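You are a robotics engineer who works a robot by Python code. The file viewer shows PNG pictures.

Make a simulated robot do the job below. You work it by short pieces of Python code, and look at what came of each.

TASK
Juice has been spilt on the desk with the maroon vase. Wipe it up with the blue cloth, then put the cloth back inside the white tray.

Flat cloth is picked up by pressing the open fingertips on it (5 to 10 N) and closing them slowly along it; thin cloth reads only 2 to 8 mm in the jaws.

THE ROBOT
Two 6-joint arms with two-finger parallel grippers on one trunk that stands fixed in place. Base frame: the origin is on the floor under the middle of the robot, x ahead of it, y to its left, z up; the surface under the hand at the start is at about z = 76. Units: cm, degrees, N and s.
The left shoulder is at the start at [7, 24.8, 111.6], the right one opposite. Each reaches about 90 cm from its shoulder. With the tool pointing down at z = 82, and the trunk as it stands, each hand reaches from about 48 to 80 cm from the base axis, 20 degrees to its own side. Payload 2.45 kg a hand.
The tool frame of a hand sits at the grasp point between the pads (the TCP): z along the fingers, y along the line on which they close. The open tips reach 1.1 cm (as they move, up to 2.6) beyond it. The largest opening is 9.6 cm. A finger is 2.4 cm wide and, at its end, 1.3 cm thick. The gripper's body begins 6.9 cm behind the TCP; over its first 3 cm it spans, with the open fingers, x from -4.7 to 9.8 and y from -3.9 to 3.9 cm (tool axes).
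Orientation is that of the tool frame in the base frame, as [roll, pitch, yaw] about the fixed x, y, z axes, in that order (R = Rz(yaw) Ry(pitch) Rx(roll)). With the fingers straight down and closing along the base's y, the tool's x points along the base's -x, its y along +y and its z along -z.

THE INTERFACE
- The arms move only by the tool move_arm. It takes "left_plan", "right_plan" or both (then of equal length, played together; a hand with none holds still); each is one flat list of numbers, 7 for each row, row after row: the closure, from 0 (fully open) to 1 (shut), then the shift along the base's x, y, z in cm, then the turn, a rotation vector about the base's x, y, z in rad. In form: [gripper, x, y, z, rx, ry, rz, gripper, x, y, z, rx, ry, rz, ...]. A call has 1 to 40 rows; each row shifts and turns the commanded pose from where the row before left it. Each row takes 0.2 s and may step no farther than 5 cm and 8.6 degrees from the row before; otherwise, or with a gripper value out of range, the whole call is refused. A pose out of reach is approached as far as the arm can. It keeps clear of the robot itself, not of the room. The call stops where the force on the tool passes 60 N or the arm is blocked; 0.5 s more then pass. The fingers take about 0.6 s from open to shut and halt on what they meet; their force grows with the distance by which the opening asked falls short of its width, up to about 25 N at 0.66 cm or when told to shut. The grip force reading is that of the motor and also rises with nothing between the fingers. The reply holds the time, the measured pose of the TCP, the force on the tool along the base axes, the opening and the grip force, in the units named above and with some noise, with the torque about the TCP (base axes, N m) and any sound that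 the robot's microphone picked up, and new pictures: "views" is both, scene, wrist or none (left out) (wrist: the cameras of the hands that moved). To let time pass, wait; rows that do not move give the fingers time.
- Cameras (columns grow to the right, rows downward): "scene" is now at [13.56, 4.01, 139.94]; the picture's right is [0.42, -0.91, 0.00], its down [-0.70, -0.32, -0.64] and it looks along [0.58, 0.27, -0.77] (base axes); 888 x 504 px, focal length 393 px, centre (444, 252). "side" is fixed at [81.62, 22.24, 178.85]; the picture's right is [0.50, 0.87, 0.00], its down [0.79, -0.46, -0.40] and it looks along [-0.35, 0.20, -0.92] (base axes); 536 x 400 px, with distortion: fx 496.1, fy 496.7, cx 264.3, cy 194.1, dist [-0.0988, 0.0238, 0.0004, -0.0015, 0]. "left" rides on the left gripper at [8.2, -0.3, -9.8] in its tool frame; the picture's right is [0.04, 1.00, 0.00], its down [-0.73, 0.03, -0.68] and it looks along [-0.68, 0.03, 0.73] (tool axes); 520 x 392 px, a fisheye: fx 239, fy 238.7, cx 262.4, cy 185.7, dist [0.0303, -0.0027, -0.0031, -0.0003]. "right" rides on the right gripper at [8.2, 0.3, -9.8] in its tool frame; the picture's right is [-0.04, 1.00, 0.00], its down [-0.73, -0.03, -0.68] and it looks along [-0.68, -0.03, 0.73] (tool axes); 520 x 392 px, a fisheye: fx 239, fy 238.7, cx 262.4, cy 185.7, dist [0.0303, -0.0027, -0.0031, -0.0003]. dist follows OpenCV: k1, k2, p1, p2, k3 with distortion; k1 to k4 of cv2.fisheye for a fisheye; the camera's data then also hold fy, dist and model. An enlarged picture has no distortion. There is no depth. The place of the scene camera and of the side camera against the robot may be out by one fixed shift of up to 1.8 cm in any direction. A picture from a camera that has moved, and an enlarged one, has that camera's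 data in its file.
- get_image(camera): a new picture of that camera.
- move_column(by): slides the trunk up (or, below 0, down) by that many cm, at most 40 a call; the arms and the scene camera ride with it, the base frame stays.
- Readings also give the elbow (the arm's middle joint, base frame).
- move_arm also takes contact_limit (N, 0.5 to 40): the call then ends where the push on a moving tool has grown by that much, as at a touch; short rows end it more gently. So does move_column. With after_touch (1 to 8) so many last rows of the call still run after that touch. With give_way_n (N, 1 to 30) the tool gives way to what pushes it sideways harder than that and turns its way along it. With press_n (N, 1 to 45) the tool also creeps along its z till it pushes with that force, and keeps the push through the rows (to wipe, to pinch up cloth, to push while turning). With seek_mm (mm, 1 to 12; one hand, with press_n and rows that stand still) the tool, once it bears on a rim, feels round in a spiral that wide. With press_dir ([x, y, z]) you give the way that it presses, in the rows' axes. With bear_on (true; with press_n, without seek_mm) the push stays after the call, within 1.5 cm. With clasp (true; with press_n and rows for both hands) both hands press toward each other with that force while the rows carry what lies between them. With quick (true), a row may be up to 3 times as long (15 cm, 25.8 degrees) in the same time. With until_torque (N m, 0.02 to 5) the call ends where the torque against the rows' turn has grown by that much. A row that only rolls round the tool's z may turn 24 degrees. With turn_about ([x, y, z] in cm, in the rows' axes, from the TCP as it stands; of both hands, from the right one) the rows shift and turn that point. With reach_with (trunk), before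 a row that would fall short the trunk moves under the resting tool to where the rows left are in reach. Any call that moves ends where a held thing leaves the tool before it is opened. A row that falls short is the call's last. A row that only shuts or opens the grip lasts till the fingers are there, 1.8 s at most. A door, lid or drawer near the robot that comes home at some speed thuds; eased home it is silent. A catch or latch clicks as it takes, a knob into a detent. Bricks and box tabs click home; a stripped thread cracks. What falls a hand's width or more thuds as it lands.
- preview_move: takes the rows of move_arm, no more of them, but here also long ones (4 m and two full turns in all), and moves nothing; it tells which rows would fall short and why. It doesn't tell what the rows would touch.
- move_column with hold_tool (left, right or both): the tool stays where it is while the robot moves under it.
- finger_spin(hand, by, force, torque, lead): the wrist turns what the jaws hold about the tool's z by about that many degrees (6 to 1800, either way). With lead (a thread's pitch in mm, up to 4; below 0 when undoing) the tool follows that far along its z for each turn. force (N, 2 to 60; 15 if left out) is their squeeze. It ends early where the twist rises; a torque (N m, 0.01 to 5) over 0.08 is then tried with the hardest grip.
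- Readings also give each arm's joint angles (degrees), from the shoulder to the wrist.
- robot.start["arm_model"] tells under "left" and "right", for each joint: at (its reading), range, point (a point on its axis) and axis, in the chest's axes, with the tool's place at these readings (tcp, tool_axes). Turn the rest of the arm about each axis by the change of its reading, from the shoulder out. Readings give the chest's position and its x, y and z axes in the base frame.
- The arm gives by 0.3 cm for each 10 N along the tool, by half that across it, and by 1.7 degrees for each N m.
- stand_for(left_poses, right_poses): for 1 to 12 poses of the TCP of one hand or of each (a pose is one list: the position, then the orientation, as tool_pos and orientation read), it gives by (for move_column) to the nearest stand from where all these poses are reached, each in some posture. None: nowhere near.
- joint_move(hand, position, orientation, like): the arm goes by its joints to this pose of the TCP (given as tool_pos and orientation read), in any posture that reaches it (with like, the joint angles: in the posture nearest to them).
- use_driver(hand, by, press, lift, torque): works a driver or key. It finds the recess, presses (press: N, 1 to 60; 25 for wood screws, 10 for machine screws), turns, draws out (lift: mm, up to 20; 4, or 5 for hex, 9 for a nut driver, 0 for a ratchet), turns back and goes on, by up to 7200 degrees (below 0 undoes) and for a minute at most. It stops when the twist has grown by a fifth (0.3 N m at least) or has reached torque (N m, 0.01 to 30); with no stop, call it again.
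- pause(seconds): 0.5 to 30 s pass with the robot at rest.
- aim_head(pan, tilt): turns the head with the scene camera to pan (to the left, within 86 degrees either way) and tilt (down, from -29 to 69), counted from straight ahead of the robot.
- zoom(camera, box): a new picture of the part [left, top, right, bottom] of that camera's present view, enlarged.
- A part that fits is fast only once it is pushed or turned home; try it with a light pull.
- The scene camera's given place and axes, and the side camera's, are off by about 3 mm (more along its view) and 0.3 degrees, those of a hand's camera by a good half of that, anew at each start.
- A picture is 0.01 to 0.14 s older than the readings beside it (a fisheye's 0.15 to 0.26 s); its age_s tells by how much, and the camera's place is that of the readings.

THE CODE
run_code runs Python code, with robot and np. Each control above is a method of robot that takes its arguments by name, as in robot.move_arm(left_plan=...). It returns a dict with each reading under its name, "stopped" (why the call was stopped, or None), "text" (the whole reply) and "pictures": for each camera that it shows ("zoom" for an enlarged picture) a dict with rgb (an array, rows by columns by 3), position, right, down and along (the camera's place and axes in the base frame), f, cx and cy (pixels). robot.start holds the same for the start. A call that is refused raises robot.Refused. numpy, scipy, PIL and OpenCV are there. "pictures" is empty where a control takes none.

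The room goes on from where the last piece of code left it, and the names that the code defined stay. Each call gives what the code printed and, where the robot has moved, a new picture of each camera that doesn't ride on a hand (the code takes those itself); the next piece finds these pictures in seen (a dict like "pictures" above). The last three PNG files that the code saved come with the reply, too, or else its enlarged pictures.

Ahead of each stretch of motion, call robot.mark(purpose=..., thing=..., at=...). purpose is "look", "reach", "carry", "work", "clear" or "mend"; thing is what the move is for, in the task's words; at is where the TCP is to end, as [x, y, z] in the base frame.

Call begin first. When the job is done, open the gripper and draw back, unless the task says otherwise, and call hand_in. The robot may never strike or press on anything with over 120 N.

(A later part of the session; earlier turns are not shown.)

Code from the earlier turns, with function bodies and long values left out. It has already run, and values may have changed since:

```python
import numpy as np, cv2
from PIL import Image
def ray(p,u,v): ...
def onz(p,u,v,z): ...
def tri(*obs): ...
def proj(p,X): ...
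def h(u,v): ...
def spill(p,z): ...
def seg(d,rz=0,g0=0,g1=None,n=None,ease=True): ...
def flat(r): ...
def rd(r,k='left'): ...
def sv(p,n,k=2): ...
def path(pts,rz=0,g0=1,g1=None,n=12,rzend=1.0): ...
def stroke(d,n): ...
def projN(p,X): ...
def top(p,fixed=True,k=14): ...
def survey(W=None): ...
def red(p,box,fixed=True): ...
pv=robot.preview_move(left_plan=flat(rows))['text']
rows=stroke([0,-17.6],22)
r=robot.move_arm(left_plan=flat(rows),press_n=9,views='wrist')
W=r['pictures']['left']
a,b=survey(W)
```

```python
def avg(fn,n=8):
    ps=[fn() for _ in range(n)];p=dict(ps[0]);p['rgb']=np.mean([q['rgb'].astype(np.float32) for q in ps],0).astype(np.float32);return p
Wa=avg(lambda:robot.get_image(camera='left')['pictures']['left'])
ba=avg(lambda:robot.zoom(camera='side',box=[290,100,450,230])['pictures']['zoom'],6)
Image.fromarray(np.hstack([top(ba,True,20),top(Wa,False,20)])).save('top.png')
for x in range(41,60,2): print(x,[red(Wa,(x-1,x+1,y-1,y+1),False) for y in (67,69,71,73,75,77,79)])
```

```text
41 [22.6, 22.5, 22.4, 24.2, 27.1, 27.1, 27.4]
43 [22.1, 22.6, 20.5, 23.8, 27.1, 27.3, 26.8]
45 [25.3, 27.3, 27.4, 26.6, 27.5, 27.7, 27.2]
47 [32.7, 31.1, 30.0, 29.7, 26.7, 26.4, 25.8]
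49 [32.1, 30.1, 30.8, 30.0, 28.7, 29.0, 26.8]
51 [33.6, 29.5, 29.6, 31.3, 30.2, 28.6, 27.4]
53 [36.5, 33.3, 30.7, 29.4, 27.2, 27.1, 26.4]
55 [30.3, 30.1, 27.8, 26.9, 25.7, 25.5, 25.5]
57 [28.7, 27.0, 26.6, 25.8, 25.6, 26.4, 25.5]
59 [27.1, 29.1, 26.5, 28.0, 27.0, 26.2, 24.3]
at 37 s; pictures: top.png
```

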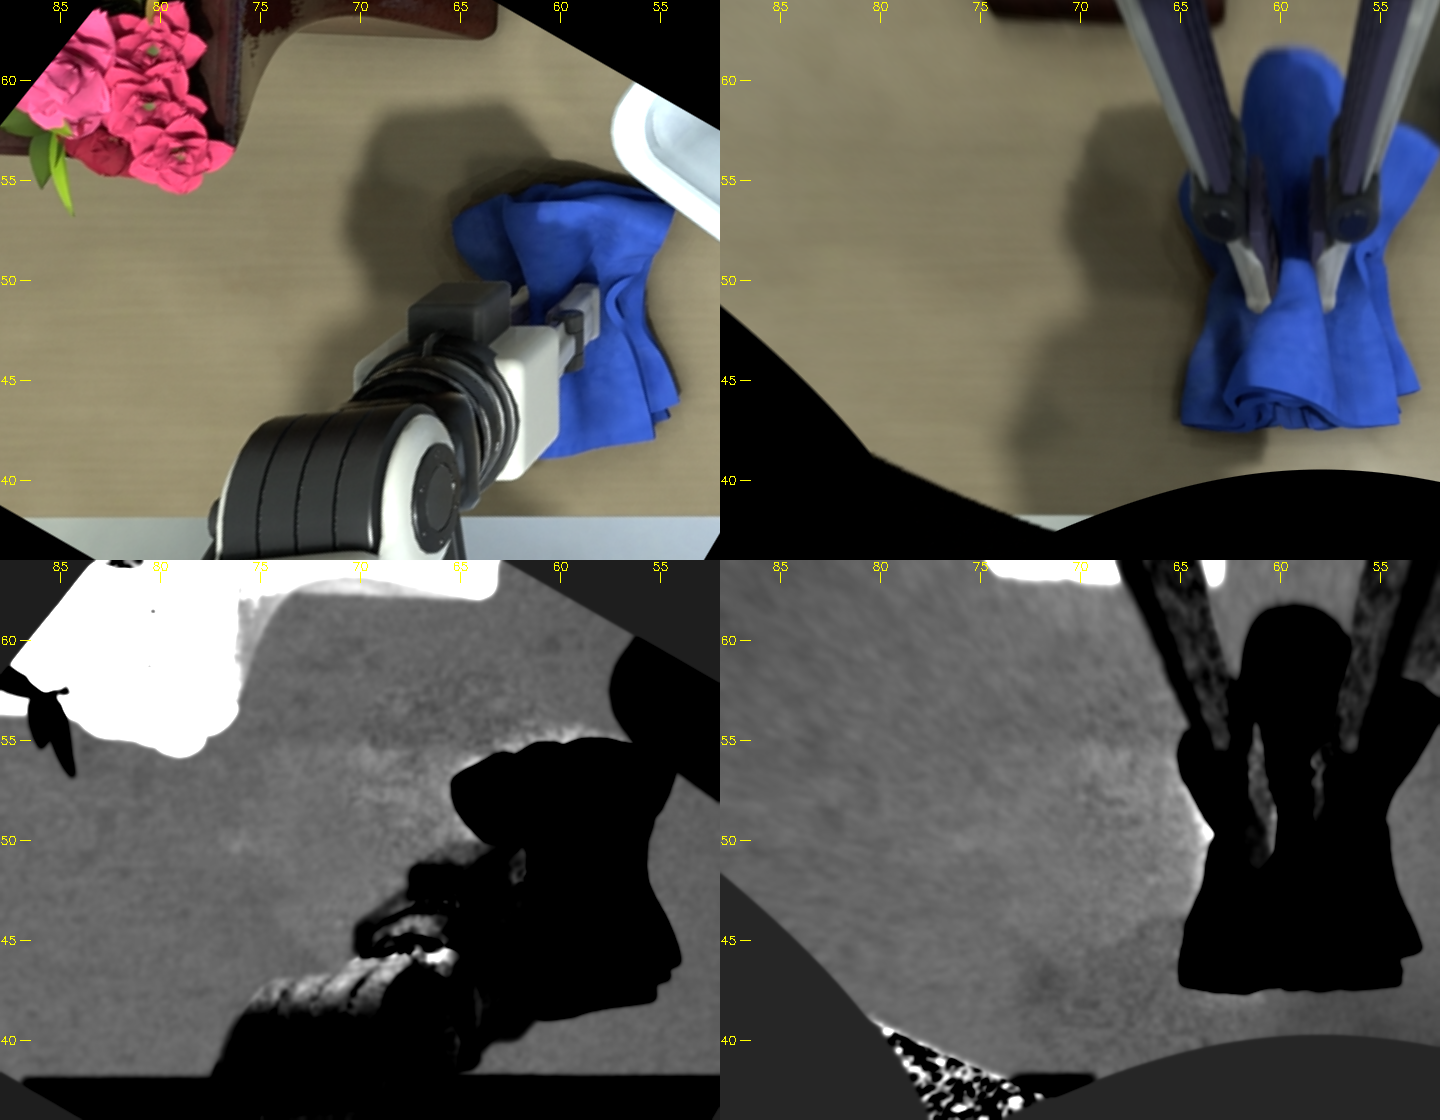

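```python
robot.mark(purpose='work',thing='juice spill, with the blue cloth',at=[49.3,59.5,79.6])
p=np.array(r['left_tool_pos'])[:2]
o=stroke([0,16.4],18);bk=stroke([0,-16.2],18)
for i,dx in enumerate((0.2,0.4,0.5,0.4,0.2)): o[i][1]=dx
for i,dx in enumerate((-0.15,-0.3,-0.3)): o[-3+i][1]=dx
for i,dx in enumerate((-0.3,-0.2)): bk[i][1]=dx
rows=o+bk
pv=robot.preview_move(left_plan=flat(rows))['text'];print(pv)
if 'every row' in pv:
    r=robot.move_arm(left_plan=flat(rows),press_n=9,views='wrist')
    rd(r);W=r['pictures']['left'];sv(W,'l.png')
    Wa=avg(lambda:robot.get_image(camera='left')['pictures']['left'])
    ba=avg(lambda:robot.zoom(camera='side',box=[290,100,450,230])['pictures']['zoom'],6)
    Image.fromarray(np.hstack([top(ba,True,20),top(Wa,False,20)])).save('top.png')
    for x in range(41,60,2): print(x,[red(Wa,(x-1,x+1,y-1,y+1),False) for y in (67,69,71,73,75,77,79)])
```

```text
every row is in reach
stopped None t 44.9 pos [49.5, 59.48, 79.45] ori [179.6, 0.1, -179.9] F [0.7, 4.3, 8.8] T [0.06, 0.01, -0.09] open 1.23 gf 20.2 J [126.0, 51.3, 0.0, 83.9, -46.1, -39.6, -6.8]
41 [22.4, 22.4, 21.9, 24.9, 27.6, 27.5, 27.8]
43 [21.5, 21.6, 19.6, 23.2, 27.2, 27.1, 26.5]
45 [24.5, 24.9, 24.2, 25.7, 26.9, 27.8, 26.7]
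47 [27.6, 27.6, 26.3, 27.9, 26.5, 26.4, 26.5]
49 [26.7, 26.2, 28.7, 28.4, 27.8, 27.6, 25.7]
51 [25.7, 25.1, 27.9, 28.9, 28.8, 28.6, 26.8]
53 [27.8, 26.0, 27.0, 28.3, 27.0, 26.3, 26.3]
55 [27.6, 25.8, 25.7, 25.8, 25.4, 26.0, 26.8]
57 [28.7, 27.4, 27.8, 25.3, 26.0, 25.6, 25.3]
59 [29.5, 28.2, 25.8, 27.1, 26.8, 26.3, 24.0]
at 45 s; pictures: scene, side, l.png, top.png
```

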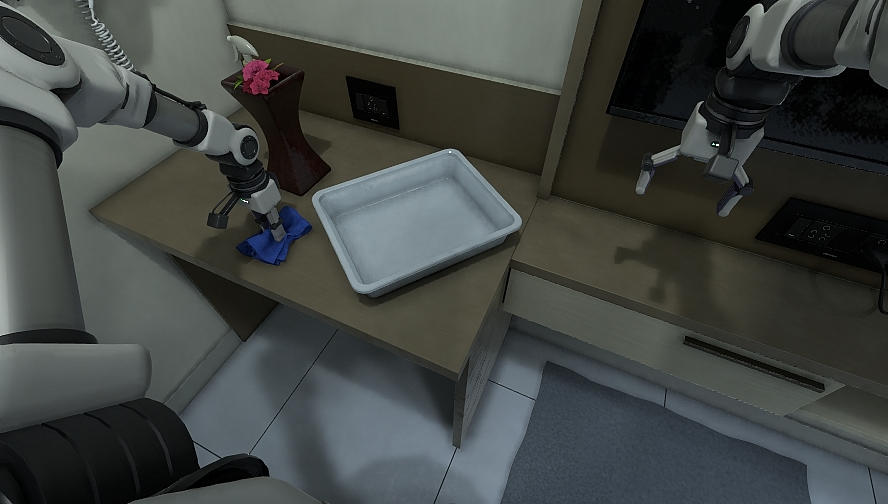

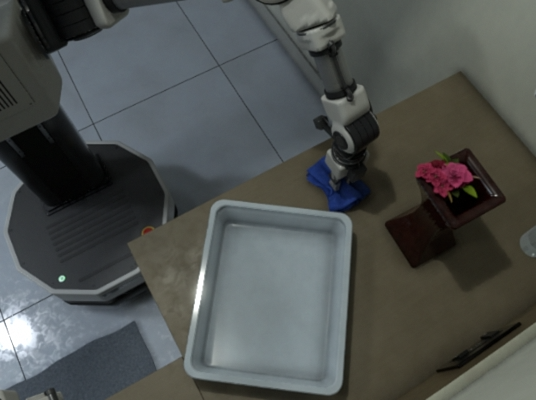

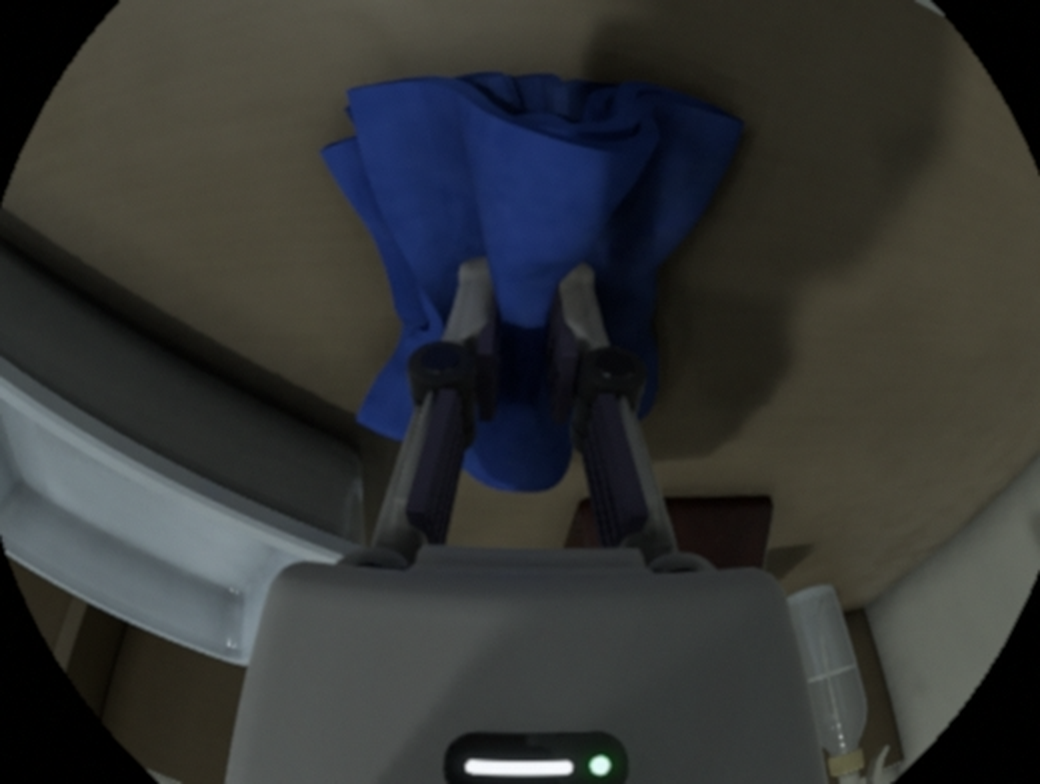

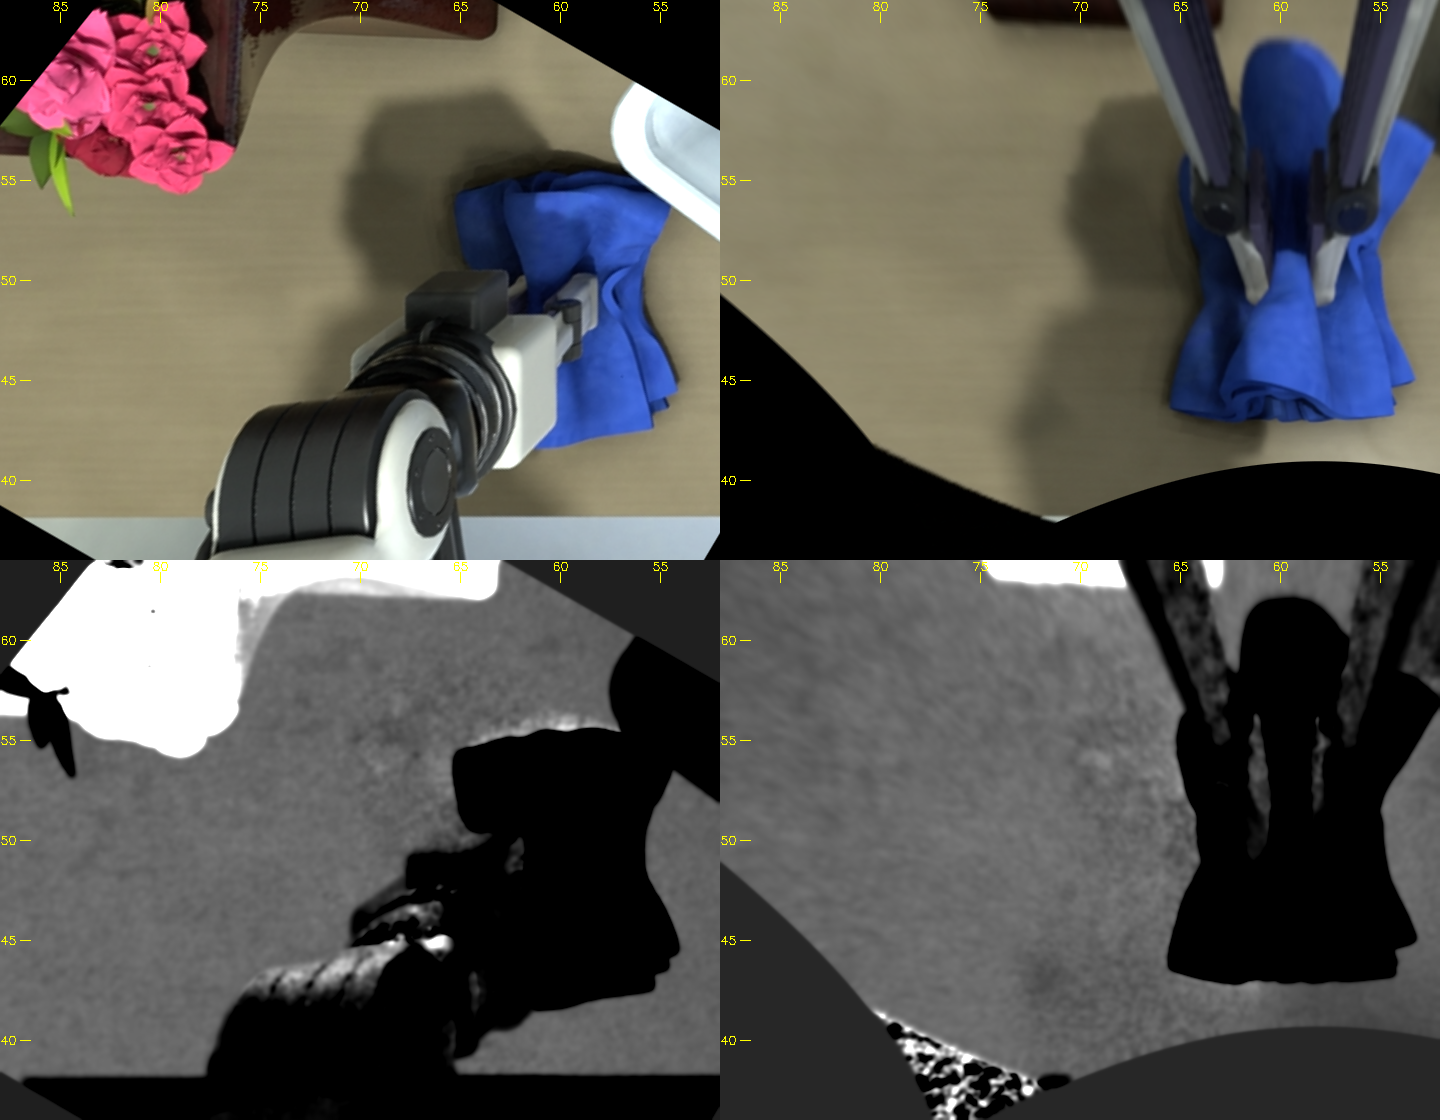

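```python
robot.mark(purpose='carry',thing='blue cloth, back into the white tray',at=[62.0,35.5,80.3])
p=np.array(r['left_tool_pos'])
rows=path([p,[49.5,59.3,86],[50.6,56.5,92],[55.5,47,93.5],[60.6,38,91.5],[62.0,35.5,85]],rz=0,n=20)
t=np.clip((np.linspace(0,1,21)-0.28)/0.58,0,1);ang=np.radians(-44)*(1-np.cos(np.pi*t))/2
for i in range(20): rows[i][6]=ang[i+1]-ang[i]
print((p+np.cumsum(np.array(rows)[:,1:4],0)).round(1),np.degrees(np.diff(ang)).min())
pv=robot.preview_move(left_plan=flat(rows))['text'];print(pv)
if 'every row' in pv:
    r=robot.move_arm(left_plan=flat(rows),views='wrist')
    rd(r);W=r['pictures']['left'];sv(W,'l.png')
    aa=avg(lambda:robot.zoom(camera='scene',box=[160,160,330,290])['pictures']['zoom'],4)
    ba=avg(lambda:robot.zoom(camera='side',box=[290,100,450,230])['pictures']['zoom'],6)
    Image.fromarray(np.hstack([top(aa,True,20),top(ba,True,20)])).save('top.png')
```

```text
[[49.5 59.5 79.7]
 [49.5 59.5 80.5]
 [49.5 59.5 81.8]
 [49.5 59.4 83.5]
 [49.5 59.3 85.6]
 [49.6 58.9 88.2]
 [50.2 57.6 91. ]
 [50.9 55.8 92.3]
 [52.2 53.2 92.9]
 [53.9 50.  93.4]
 [55.5 47.  93.5]
 [57.2 44.  93.3]
 [58.8 41.1 92.7]
 [60.1 38.9 92. ]
 [60.9 37.5 91.1]
 [61.4 36.6 89.4]
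 [61.7 36.  87.7]
 [61.9 35.7 86.2]
 [62.  35.5 85.3]
 [62.  35.5 85. ]] -5.937822329487543
every row is in reach
stopped None t 49.4 pos [61.82, 35.31, 84.63] ori [180.0, -0.1, 136.3] F [0.2, 0.0, 0.0] T [0.04, 0.02, 0.13] open 1.23 gf 19.8 J [121.9, 13.5, 0.0, 83.3, -11.7, -38.1, -46.0]
at 50 s; pictures: scene, side, l.png, top.png
```

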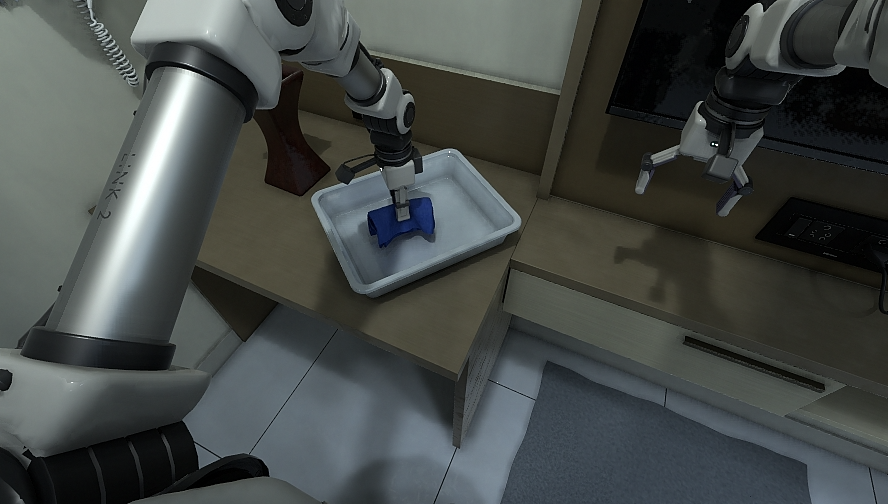

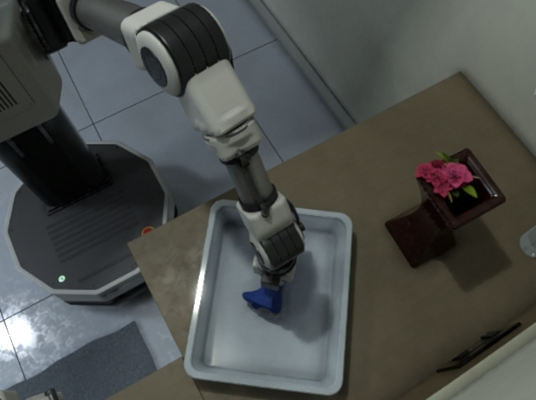

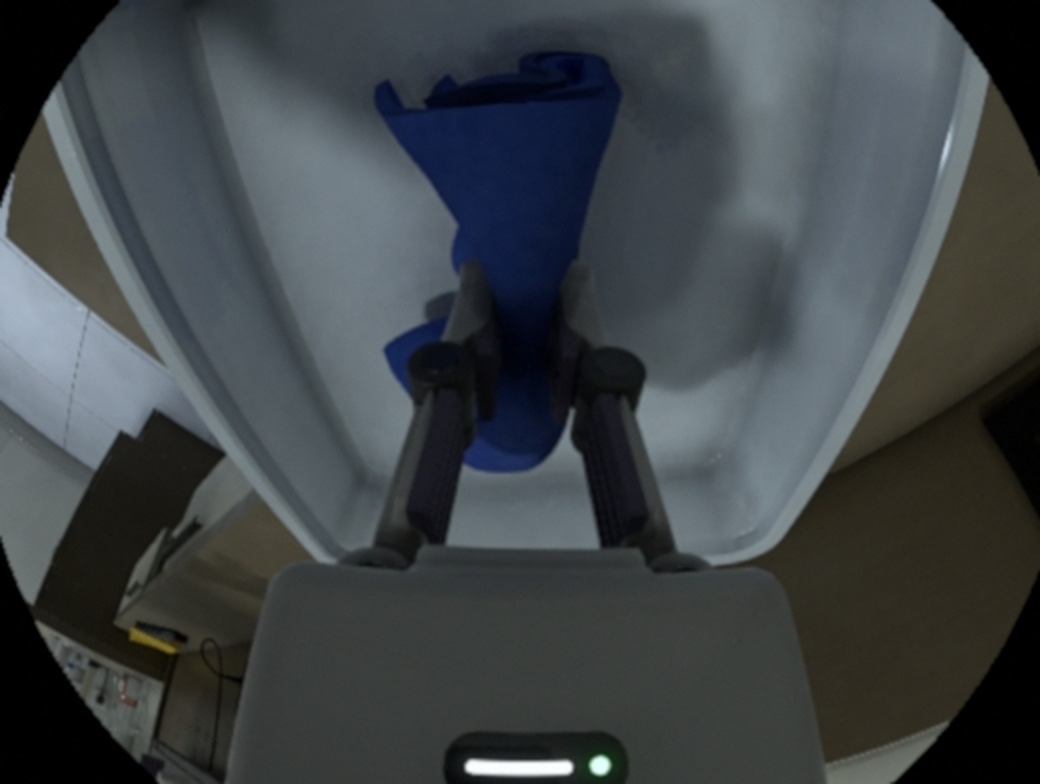

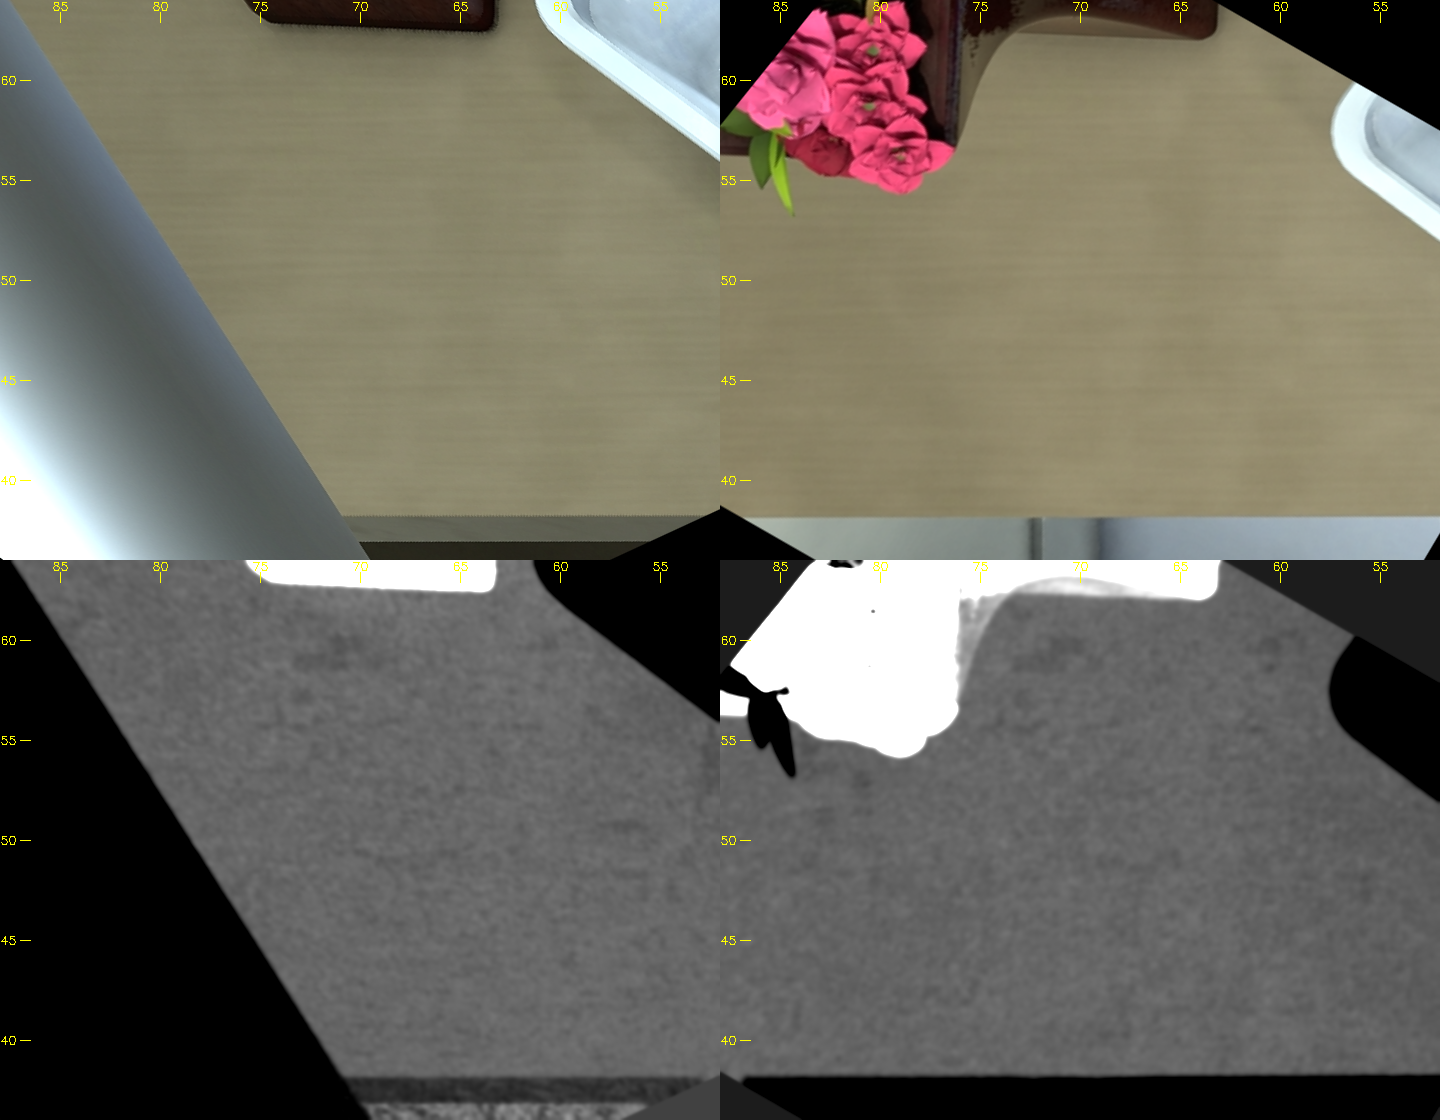

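```python
r=robot.move_arm(left_plan=flat([[1,0,0,-0.5,0,0,0]]*9),contact_limit=3,views='none');rd(r)
robot.mark(purpose='clear',thing='blue cloth',at=[57.0,36.0,98.0])
rows=[[g,0,0,0,0,0,0] for g in (0.8,0.65,0.5,0.35,0.25,0.2)]
r=robot.move_arm(left_plan=flat(rows),views='none');rd(r)
p=np.array(r['left_tool_pos'])
rows=path([p,p+[0,0,6],[57,36,98]],g0=0.2,g1=0,n=9)
r=robot.move_arm(left_plan=flat(rows),views='wrist');rd(r);sv(r['pictures']['left'],'l.png')
z=robot.zoom(camera='scene',box=[290,130,540,310]);sv(z['pictures']['zoom'],'a.png',1)
```

```text
stopped stopped in row 9 (left hand): the force on the tool changed by as much as was asked; the commanded pose now lies on the row's line, as far along as the tool got t 52.9 pos [61.92, 35.43, 81.01] ori [-179.9, -0.1, 136.0] F [1.2, 1.3, 1.9] T [0.0, 0.01, 0.15] open 1.23 gf 20.0 J [117.2, 13.5, 0.0, 81.5, -10.7, -35.3, -47.3]
stopped None t 59.8 pos [61.86, 35.53, 80.72] ori [-179.8, 0.1, 136.0] F [0.1, -0.6, -1.1] T [0.03, -0.01, 0.02] open 7.7 gf 0.2 J [117.1, 13.6, 0.0, 81.5, -10.4, -35.2, -47.6]
stopped None t 62.1 pos [56.81, 35.8, 98.11] ori [-179.8, 0.2, 136.1] F [0.0, 0.6, -0.4] T [-0.01, 0.01, 0.02] open 9.59 gf 0.1 J [142.2, 16.9, 0.0, 95.3, -18.0, -46.9, -42.0]
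at 62 s; pictures: scene, side, l.png, a.png
```

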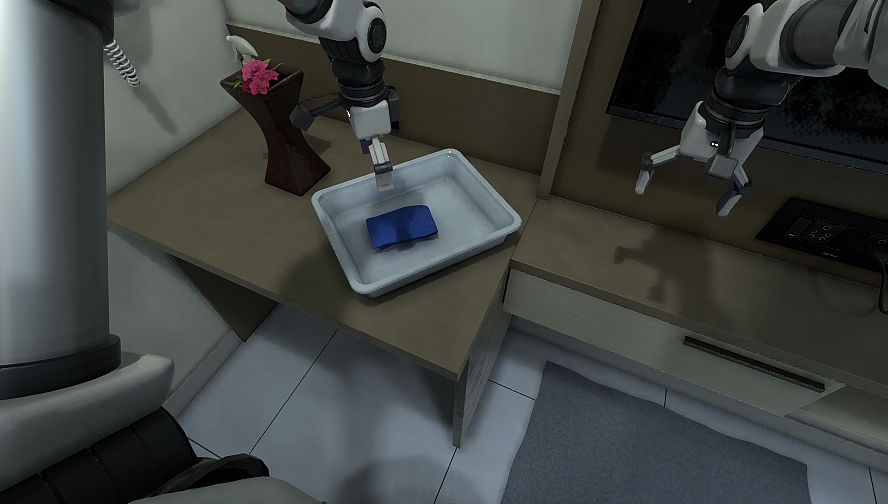

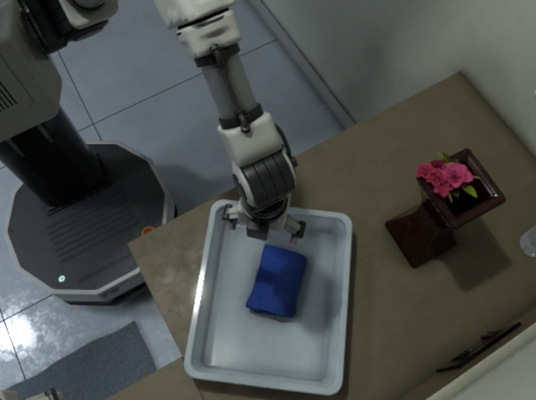

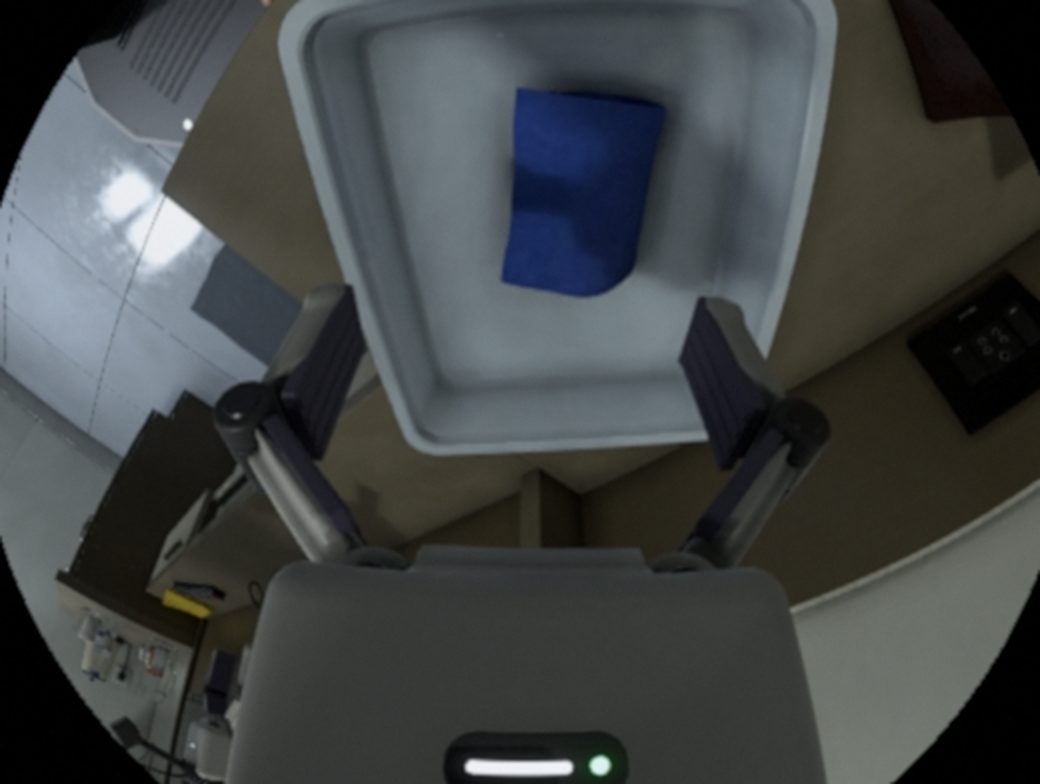

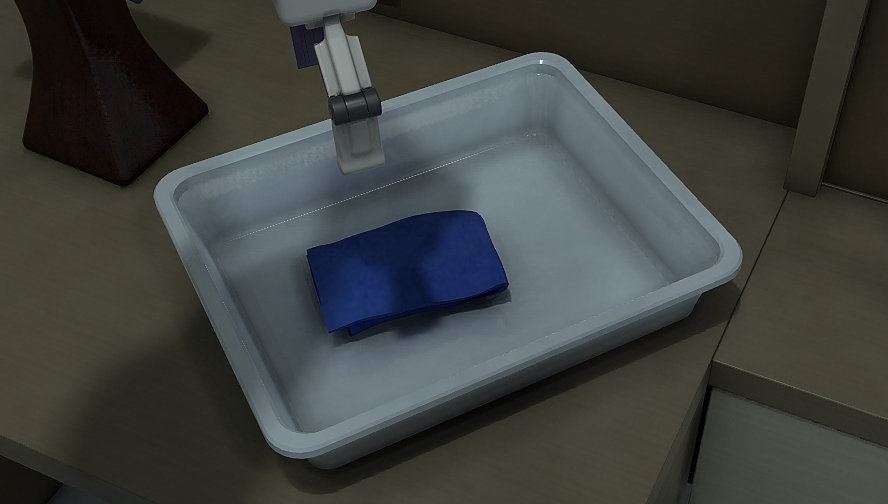

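Request:
hand_in()

```text
Handed in.
```

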